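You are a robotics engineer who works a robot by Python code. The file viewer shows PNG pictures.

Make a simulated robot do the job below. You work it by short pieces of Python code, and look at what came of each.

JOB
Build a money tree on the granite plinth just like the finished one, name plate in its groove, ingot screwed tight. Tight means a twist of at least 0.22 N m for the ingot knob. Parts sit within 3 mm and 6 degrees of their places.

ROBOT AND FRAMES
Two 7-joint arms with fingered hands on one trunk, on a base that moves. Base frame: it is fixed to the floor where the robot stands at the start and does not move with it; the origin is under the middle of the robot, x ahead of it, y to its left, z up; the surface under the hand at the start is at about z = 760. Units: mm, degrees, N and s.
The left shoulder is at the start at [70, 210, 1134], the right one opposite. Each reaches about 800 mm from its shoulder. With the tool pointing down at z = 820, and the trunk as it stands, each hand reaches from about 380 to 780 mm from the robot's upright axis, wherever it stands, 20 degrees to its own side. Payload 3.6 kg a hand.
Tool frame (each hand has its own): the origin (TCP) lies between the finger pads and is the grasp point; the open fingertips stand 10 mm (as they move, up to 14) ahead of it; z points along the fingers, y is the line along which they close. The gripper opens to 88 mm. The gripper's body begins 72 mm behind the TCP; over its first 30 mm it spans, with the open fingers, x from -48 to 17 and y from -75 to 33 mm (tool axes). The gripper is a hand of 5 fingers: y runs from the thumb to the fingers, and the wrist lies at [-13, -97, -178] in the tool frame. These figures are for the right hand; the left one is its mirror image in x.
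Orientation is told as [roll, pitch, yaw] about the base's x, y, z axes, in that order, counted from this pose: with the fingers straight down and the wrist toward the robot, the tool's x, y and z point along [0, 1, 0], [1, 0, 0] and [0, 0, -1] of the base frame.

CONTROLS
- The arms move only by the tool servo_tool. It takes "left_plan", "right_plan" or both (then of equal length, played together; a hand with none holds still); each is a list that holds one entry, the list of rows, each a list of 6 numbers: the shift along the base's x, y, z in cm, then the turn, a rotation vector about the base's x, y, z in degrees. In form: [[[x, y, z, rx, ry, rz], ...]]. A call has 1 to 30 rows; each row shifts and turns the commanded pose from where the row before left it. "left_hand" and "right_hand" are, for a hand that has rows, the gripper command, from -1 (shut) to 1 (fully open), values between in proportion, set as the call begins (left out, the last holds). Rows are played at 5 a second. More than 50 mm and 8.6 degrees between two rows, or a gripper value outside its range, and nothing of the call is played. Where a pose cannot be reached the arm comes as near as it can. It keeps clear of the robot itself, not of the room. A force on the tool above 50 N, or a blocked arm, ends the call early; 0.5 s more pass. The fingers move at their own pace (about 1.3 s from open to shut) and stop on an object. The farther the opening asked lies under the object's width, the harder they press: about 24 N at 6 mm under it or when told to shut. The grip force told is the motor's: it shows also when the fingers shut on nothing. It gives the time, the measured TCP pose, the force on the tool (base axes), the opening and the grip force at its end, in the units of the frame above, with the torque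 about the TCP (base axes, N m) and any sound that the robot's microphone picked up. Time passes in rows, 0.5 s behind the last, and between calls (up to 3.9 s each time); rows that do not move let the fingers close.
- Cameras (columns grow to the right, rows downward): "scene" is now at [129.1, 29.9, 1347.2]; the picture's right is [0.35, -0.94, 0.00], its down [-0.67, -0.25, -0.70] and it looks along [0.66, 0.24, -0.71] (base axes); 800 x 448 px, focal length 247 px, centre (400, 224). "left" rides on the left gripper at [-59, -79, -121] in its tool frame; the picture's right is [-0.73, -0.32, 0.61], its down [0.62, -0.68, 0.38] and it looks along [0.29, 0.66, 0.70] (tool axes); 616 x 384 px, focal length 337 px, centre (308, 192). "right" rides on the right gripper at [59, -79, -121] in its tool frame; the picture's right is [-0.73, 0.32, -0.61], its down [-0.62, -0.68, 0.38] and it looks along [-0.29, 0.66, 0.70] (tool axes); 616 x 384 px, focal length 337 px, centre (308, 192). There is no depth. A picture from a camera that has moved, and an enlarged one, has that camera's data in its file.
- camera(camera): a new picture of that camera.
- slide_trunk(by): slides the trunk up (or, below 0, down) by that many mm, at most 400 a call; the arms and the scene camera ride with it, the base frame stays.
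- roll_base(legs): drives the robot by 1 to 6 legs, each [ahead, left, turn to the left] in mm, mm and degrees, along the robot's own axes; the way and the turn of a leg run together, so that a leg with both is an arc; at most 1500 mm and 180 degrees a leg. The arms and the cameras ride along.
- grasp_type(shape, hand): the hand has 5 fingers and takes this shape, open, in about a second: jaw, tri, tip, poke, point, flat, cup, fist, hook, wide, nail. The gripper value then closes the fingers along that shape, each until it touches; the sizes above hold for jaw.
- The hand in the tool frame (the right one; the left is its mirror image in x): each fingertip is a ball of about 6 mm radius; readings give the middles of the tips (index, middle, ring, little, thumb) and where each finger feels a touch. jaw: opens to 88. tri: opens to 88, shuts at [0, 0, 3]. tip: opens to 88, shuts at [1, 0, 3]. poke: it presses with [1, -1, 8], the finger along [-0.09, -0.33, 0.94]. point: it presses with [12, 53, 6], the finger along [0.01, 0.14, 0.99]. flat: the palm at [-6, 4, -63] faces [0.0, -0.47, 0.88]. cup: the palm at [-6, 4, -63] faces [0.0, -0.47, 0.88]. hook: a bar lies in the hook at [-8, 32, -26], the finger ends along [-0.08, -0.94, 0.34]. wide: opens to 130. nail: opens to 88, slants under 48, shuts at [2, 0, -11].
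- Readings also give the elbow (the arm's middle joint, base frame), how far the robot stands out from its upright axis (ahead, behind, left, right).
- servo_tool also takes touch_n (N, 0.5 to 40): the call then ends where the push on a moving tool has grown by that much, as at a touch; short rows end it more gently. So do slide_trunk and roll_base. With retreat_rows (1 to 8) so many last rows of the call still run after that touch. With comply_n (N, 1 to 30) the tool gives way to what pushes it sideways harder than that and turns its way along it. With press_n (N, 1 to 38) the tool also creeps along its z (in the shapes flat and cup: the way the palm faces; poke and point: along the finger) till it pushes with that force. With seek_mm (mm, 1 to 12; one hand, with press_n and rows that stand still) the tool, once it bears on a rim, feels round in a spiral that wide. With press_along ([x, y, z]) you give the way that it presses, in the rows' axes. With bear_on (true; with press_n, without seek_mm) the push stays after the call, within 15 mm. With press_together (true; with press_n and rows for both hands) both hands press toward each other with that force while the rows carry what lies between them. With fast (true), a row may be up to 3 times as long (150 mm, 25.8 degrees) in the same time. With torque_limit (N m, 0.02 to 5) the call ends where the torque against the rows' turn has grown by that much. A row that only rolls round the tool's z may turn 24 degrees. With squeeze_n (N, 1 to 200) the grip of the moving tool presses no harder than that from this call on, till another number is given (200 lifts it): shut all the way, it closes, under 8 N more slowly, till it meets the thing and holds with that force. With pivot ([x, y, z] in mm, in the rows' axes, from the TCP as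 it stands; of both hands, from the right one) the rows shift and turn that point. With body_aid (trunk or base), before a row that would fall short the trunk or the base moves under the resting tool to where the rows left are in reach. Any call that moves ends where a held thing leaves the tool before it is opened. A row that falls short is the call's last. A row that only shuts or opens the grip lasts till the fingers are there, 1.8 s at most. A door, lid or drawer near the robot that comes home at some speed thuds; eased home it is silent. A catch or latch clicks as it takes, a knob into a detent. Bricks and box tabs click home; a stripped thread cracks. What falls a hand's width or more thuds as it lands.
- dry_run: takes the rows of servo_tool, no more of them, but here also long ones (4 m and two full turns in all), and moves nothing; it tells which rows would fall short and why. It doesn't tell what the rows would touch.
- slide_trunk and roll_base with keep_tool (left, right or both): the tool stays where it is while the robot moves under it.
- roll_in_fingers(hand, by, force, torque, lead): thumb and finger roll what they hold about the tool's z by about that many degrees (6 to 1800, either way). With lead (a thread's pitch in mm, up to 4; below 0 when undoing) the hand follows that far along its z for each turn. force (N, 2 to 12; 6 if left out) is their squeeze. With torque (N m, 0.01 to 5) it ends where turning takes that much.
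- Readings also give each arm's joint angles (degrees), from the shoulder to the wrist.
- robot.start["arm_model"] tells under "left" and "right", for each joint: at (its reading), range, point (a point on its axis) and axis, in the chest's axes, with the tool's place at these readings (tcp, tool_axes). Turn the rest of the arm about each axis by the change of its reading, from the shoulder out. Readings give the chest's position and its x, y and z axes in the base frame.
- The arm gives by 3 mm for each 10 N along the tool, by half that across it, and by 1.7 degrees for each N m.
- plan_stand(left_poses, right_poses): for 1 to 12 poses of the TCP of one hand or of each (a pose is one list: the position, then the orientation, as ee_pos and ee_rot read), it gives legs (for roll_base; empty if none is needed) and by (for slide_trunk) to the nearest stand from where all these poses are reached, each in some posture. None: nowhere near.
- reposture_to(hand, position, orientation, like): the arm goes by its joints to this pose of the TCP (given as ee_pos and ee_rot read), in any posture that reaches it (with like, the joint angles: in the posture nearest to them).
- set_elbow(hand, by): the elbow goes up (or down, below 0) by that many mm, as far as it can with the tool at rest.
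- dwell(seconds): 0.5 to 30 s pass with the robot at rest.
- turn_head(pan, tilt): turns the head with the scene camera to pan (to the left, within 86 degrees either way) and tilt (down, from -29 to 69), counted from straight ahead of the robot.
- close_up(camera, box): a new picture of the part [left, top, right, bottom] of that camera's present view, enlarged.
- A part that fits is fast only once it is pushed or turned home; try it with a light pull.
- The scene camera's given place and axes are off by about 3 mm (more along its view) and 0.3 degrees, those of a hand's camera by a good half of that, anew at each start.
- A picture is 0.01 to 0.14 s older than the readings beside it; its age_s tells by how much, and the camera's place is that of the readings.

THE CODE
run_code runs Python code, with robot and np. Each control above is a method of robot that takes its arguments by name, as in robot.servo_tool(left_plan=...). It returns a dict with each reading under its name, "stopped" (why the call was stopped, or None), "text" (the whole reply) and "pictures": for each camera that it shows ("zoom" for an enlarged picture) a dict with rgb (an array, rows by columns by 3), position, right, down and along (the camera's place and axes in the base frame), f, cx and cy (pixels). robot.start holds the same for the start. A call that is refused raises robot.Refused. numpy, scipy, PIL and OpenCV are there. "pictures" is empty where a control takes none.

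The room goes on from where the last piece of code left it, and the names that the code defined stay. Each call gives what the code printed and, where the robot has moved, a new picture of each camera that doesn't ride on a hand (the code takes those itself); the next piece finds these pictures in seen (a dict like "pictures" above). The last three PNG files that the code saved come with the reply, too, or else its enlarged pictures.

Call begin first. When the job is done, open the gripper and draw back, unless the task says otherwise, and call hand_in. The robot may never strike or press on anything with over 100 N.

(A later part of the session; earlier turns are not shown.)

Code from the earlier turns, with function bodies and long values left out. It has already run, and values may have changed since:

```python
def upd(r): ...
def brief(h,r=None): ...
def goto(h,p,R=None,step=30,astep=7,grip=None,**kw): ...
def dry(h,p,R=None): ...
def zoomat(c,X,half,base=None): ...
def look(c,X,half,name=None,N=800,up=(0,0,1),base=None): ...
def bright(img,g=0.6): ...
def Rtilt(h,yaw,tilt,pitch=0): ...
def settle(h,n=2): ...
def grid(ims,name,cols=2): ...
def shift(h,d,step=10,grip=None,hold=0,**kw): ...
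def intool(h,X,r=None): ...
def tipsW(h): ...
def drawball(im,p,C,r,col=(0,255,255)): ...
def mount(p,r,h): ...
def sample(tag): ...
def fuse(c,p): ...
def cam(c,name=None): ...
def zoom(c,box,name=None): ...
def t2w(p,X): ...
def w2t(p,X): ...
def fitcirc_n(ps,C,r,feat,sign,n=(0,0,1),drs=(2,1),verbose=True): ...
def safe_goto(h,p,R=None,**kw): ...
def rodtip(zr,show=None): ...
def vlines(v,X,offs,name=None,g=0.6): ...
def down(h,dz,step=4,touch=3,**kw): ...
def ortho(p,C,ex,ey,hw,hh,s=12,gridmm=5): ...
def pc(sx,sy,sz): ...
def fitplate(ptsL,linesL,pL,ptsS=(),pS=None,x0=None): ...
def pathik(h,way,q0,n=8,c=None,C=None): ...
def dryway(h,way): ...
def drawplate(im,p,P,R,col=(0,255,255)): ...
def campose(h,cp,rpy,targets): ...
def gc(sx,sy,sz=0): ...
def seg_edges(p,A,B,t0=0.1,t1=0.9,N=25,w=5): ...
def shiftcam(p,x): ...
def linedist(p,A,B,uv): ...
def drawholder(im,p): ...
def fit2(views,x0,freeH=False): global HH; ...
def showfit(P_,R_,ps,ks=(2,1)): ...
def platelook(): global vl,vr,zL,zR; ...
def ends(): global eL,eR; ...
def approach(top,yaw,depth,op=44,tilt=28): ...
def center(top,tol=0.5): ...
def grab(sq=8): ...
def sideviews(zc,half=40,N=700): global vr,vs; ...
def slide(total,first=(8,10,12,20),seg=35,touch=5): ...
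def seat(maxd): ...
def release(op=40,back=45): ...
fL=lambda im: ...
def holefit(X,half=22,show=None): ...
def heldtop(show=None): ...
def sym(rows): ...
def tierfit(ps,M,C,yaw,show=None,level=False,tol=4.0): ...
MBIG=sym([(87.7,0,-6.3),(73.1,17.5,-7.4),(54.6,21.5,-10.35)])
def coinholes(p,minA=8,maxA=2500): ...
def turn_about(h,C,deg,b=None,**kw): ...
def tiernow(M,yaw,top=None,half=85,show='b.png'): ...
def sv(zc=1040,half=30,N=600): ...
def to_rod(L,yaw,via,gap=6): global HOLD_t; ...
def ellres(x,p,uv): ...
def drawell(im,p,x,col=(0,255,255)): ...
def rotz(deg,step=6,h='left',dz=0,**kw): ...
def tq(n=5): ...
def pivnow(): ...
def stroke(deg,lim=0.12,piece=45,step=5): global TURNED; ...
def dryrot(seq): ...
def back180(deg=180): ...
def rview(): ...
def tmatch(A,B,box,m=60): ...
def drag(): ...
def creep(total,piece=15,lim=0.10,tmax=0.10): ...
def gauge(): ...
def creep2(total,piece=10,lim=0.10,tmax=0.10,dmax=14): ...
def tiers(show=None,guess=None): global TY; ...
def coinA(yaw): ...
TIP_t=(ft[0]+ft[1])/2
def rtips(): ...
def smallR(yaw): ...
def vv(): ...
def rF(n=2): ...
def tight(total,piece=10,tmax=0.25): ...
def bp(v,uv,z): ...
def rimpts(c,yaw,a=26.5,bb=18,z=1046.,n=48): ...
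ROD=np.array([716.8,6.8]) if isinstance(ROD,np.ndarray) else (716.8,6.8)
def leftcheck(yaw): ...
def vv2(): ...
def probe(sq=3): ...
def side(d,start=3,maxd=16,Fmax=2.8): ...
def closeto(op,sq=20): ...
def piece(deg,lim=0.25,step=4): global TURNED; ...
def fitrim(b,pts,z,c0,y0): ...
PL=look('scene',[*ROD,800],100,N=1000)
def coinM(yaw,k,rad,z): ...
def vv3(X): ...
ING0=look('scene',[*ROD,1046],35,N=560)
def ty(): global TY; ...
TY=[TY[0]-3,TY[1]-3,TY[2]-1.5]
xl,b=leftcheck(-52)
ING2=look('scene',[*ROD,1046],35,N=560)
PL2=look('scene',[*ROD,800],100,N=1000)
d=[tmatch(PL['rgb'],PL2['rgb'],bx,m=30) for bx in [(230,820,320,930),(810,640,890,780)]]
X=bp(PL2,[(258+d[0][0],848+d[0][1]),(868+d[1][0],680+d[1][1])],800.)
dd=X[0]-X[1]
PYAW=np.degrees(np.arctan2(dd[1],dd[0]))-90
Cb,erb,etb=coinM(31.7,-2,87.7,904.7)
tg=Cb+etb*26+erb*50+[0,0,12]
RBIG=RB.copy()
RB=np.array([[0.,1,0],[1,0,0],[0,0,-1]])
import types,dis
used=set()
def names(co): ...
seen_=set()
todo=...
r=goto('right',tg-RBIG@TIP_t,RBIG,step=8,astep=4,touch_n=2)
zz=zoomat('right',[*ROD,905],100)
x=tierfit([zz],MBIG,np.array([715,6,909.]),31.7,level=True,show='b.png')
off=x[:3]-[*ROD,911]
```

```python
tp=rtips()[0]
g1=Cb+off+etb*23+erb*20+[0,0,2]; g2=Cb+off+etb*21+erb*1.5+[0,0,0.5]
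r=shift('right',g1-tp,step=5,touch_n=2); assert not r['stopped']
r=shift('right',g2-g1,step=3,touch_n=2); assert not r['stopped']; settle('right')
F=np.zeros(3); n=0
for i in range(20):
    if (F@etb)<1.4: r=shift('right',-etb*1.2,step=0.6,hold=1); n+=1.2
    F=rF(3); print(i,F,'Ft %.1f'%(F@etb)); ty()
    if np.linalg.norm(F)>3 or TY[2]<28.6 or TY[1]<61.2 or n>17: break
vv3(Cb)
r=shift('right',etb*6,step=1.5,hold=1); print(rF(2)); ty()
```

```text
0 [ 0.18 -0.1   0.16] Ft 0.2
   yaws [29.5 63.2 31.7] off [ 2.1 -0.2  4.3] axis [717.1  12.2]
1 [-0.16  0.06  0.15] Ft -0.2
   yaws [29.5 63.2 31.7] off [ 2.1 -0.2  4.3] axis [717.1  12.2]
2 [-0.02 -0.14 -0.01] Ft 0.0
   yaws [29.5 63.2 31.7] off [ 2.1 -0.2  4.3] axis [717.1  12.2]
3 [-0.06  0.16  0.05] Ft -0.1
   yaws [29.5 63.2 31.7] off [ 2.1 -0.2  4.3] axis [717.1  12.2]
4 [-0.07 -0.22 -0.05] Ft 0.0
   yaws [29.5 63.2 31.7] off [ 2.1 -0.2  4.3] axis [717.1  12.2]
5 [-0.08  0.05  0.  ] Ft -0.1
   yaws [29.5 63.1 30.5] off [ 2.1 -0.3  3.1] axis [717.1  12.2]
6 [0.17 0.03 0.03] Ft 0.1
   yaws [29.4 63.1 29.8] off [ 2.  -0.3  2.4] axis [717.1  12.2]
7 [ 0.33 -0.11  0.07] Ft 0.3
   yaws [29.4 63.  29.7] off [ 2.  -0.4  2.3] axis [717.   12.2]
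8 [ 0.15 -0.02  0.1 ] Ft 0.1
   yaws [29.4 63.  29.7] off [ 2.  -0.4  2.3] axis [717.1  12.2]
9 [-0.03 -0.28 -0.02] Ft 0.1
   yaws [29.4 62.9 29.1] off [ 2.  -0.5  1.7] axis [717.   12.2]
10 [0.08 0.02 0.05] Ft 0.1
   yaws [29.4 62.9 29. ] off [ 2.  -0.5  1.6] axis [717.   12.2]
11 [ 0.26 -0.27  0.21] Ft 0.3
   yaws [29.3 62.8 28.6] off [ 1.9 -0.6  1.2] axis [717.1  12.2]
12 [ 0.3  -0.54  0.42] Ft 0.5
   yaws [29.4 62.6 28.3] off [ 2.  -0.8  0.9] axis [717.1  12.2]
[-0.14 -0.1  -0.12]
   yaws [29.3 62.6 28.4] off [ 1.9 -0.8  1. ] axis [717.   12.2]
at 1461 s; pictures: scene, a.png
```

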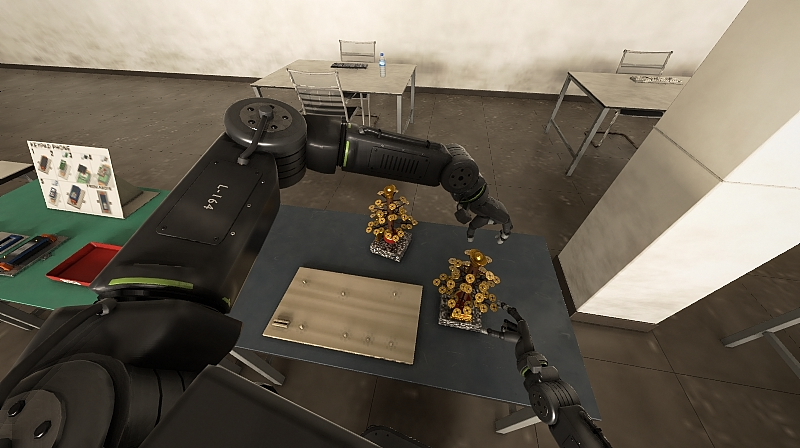

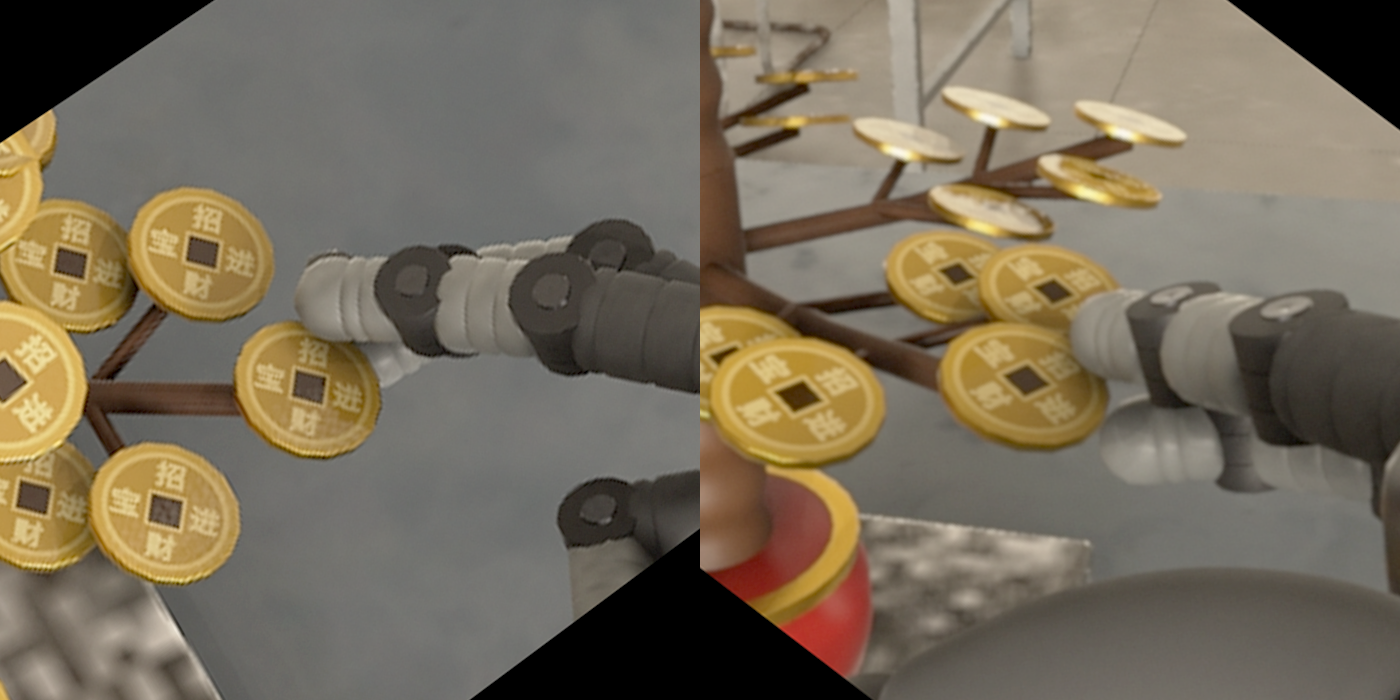

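```python
r=shift('right',erb*60+[0,0,10],step=5,touch_n=2); assert not r['stopped']
ING3=look('scene',[*ROD,1046],35,N=560); grid([bright(ING2['rgb']),bright(ING3['rgb'])],'c.png'); ty()
r=goto('right',[640,-190,900],Rtilt('right',-5,80),step=10,astep=4,touch_n=3); settle('right'); brief('right')
a=look('right',[715,6.5,860],75,N=750); b_=look('right',[715,6.5,990],75,N=750); grid([bright(a['rgb']),bright(b_['rgb'])],'a.png')
```

```text
yaws [29.4 62.7 28.4] off [ 2.  -0.7  1. ] axis [717.   12.2]
right pos [639.8, -190.5, 898.5] rot [79.7, -0.2, -5.2] F [1.1, -0.5, 0.0] T [-0.02, -0.03, -0.01] open 79.3 grip 0.1 q [22.9, 52.1, -68.9, 68.4, 21.7, 44.0, 111.1] stop None
at 1468 s; pictures: scene, c.png, a.png
```

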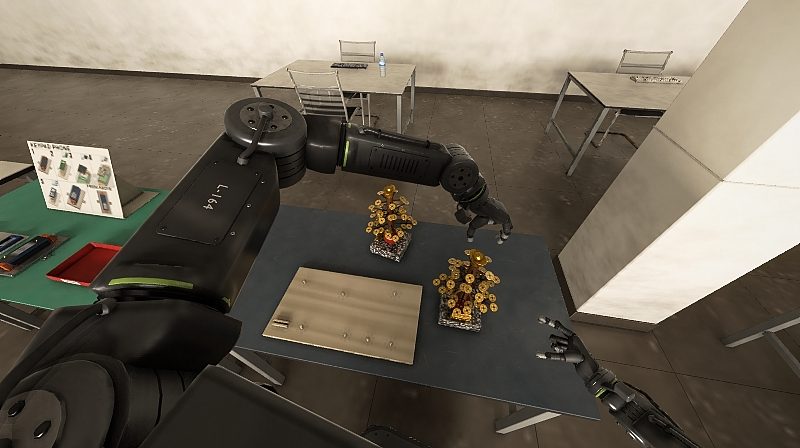

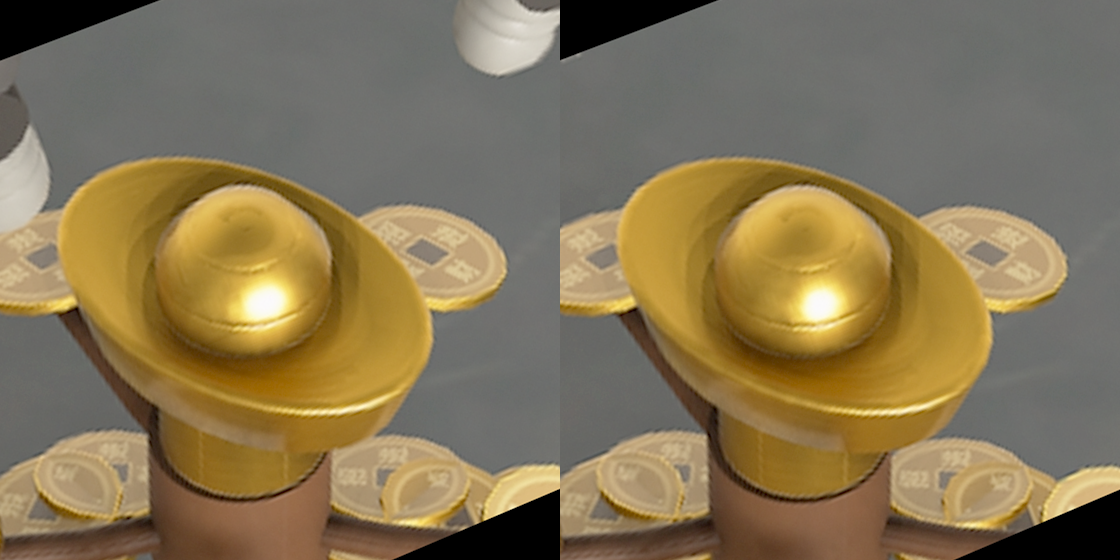

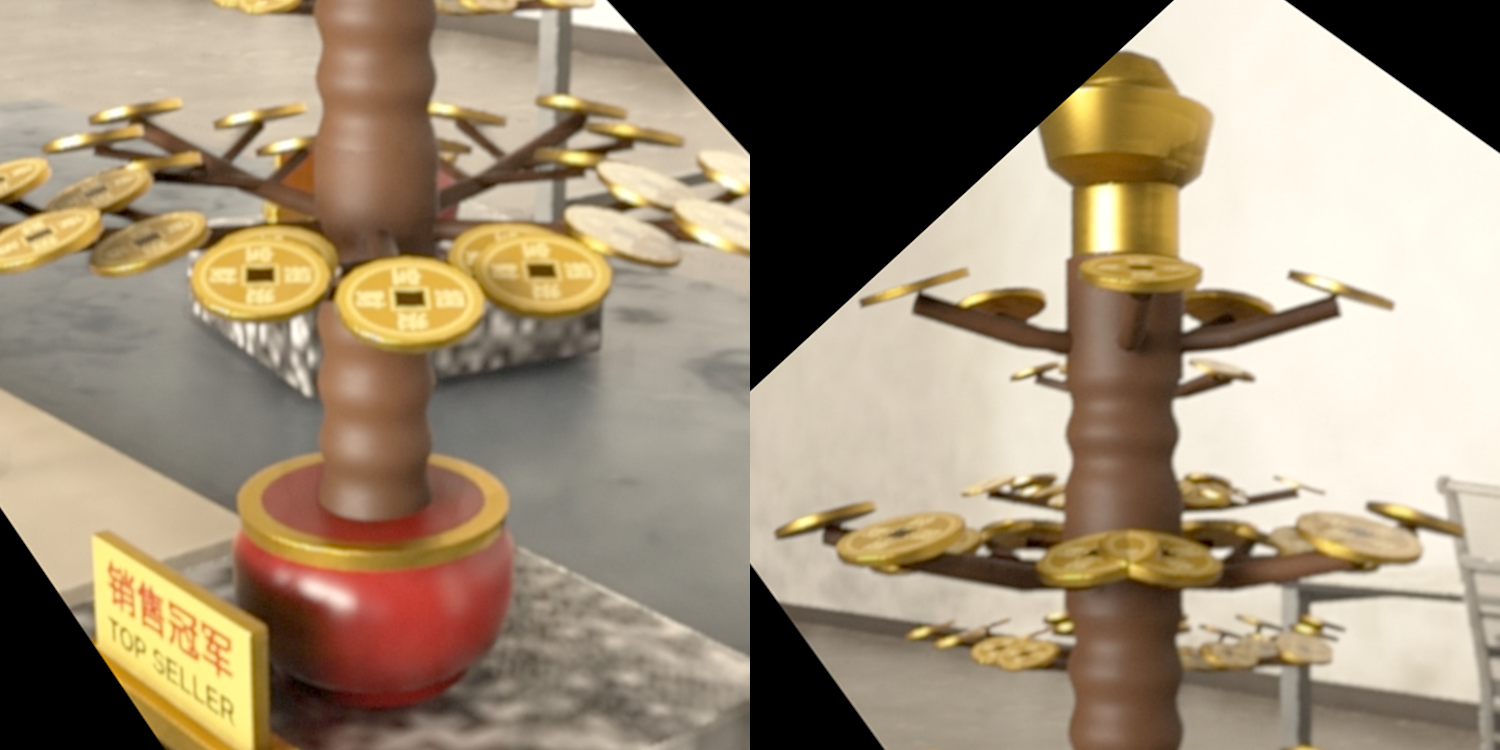

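```python
r=shift('left',[0,0,30],step=8,touch_n=3); assert not r['stopped']
print(dry('left',[560,200,1150],Rtilt('left',-20,15))['text'][:200])
a=look('right',[669,-1,815],45,N=700); b_=look('scene',[669,-1,815],45,N=700); grid([bright(a['rgb']),bright(b_['rgb'])],'b.png')
r=goto('left',[560,200,1150],Rtilt('left',-20,15),step=15,astep=5,grip=1,touch_n=5,squeeze_n=200); brief('left')
print(dry('right',[560,-230,1020],Rtilt('right',5,60))['text'][:200])
r=goto('right',[560,-230,1020],Rtilt('right',5,60),step=15,astep=5,grip=1,touch_n=5); brief('right')
upd(robot.dwell(seconds=3)); ty()
a=look('scene',[*ROD,915],170,N=800); m=look('scene',[891,314,915],170,N=800); grid([bright(a['rgb']),bright(m['rgb'])],'a.png')
ING4=look('scene',[*ROD,1046],35,N=560); grid([bright(ING2['rgb']),bright(ING4['rgb'])],'c.png')
```

```text
every row is in reach
left fingertips at the last pose, as now bent (base frame): [[588.0, 180.0, 1147.0], [593.0, 194.0, 1142.0], [566.0, 232.0, 1188.0], [569.0, 241.0, 1191.0], [530.0, 210.0, 1146.0
left pos [562.5, 198.9, 1148.6] rot [-15.3, -0.4, -19.8] F [-0.2, -0.3, 0.2] T [0.02, 0.02, 0.03] open 87.4 grip 0.0 q [119.6, 75.0, -123.1, 141.8, 68.5, -46.8, 60.3] stop None
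every row is in reach
right fingertips at the last pose, as now bent (base frame): [[606.0, -220.0, 1025.0], [606.0, -228.0, 1011.0], [559.0, -282.0, 1025.0], [559.0, -291.0, 1020.0], [513.0, -233.0, 
right pos [559.9, -230.2, 1021.3] rot [60.3, 0.3, 5.0] F [0.8, -0.6, 0.0] T [0.03, -0.01, 0.03] open 82.6 grip 0.0 q [28.0, 87.3, -71.0, 109.3, 8.4, 26.5, 119.5] stop None
   yaws [29.3 62.6 28.4] off [ 1.9 -0.8  1. ] axis [717.   12.2]
at 1491 s; pictures: scene, b.png, a.png, c.png
```

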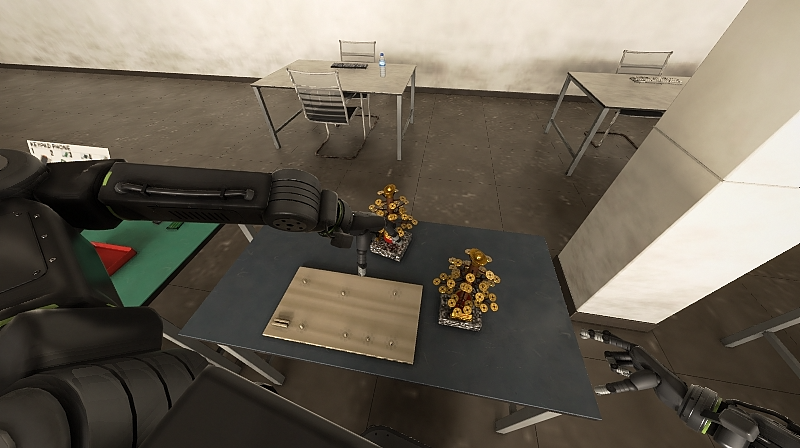

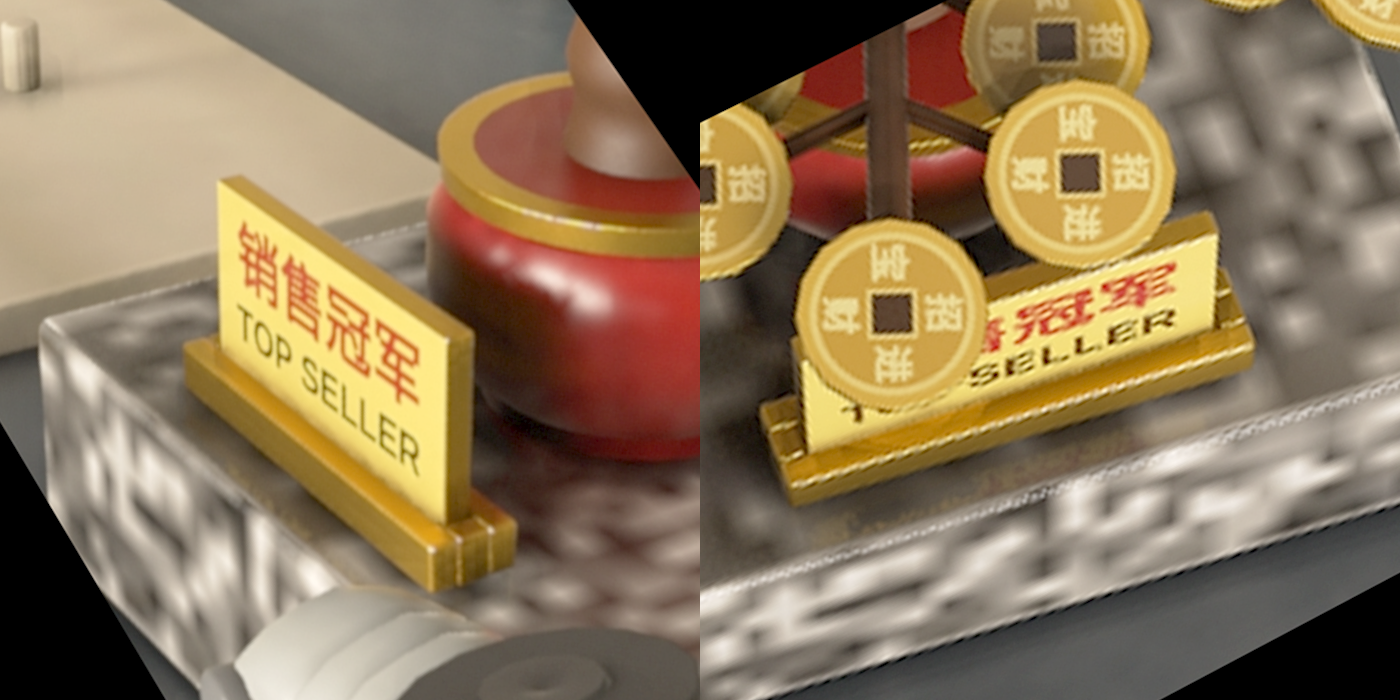

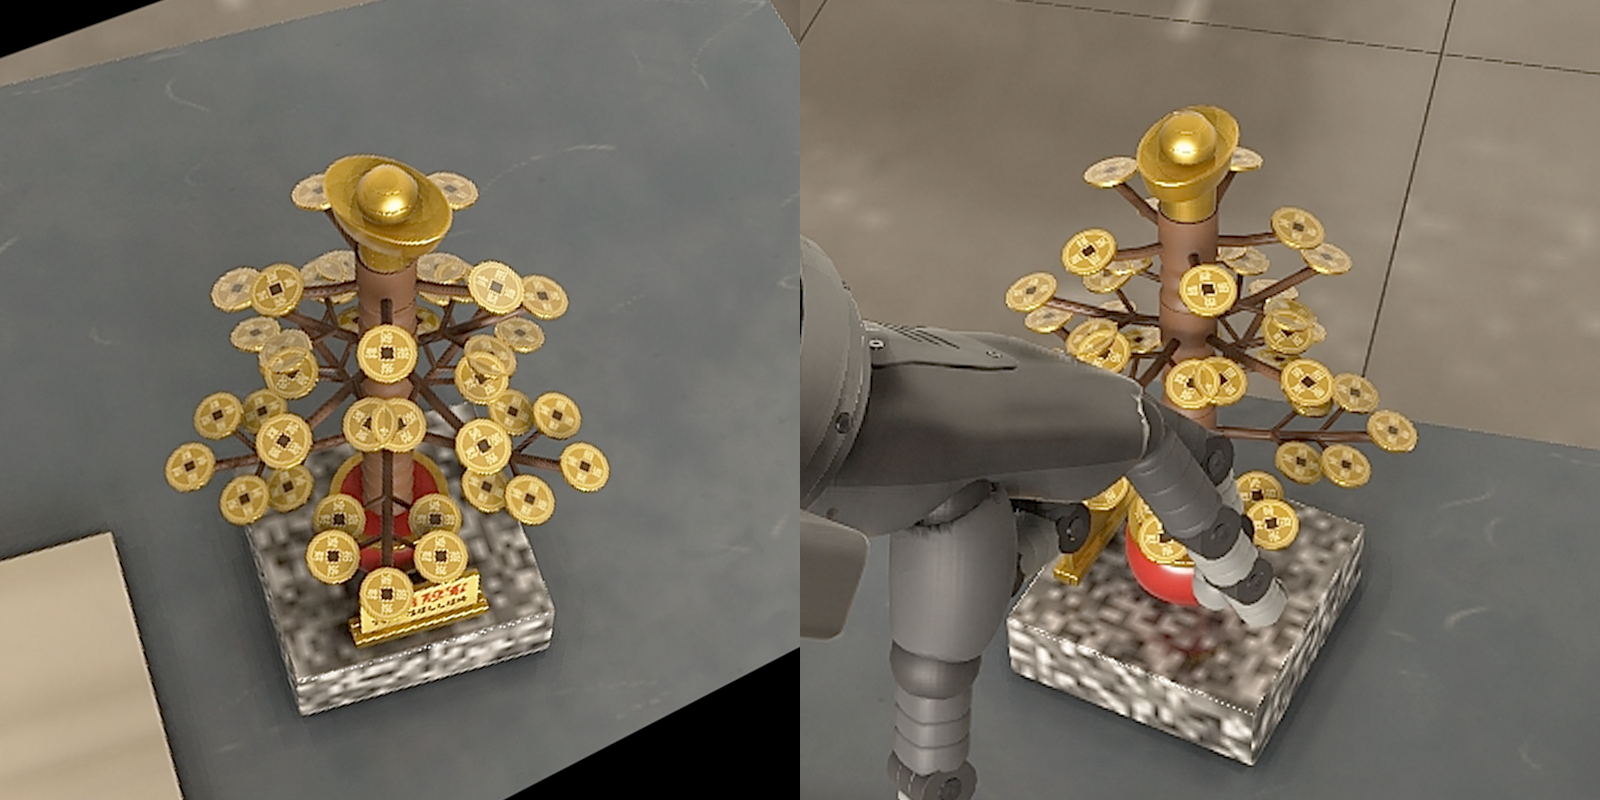

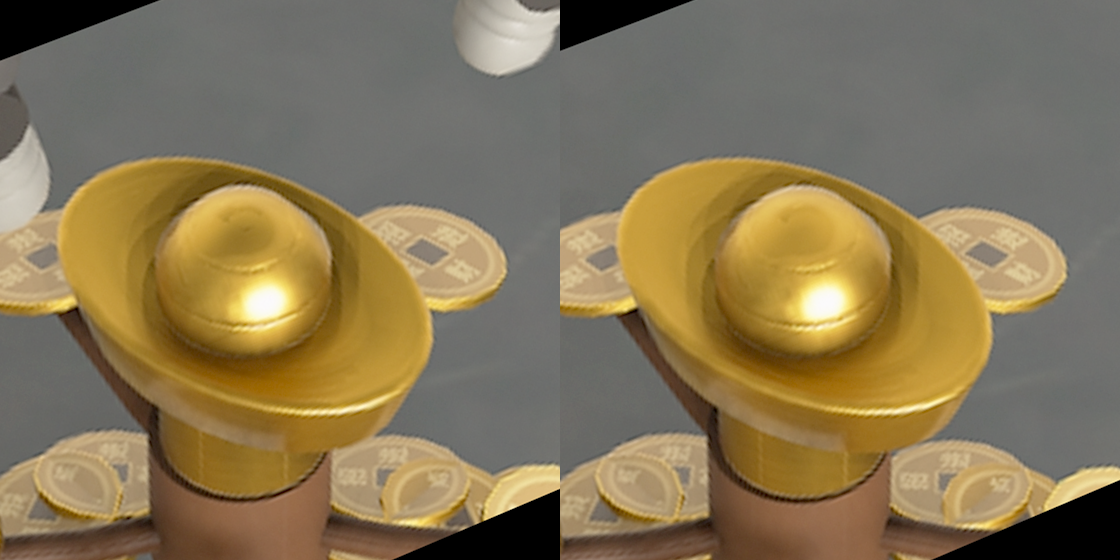

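Request:
hand_in()

```text
Handed in.
```

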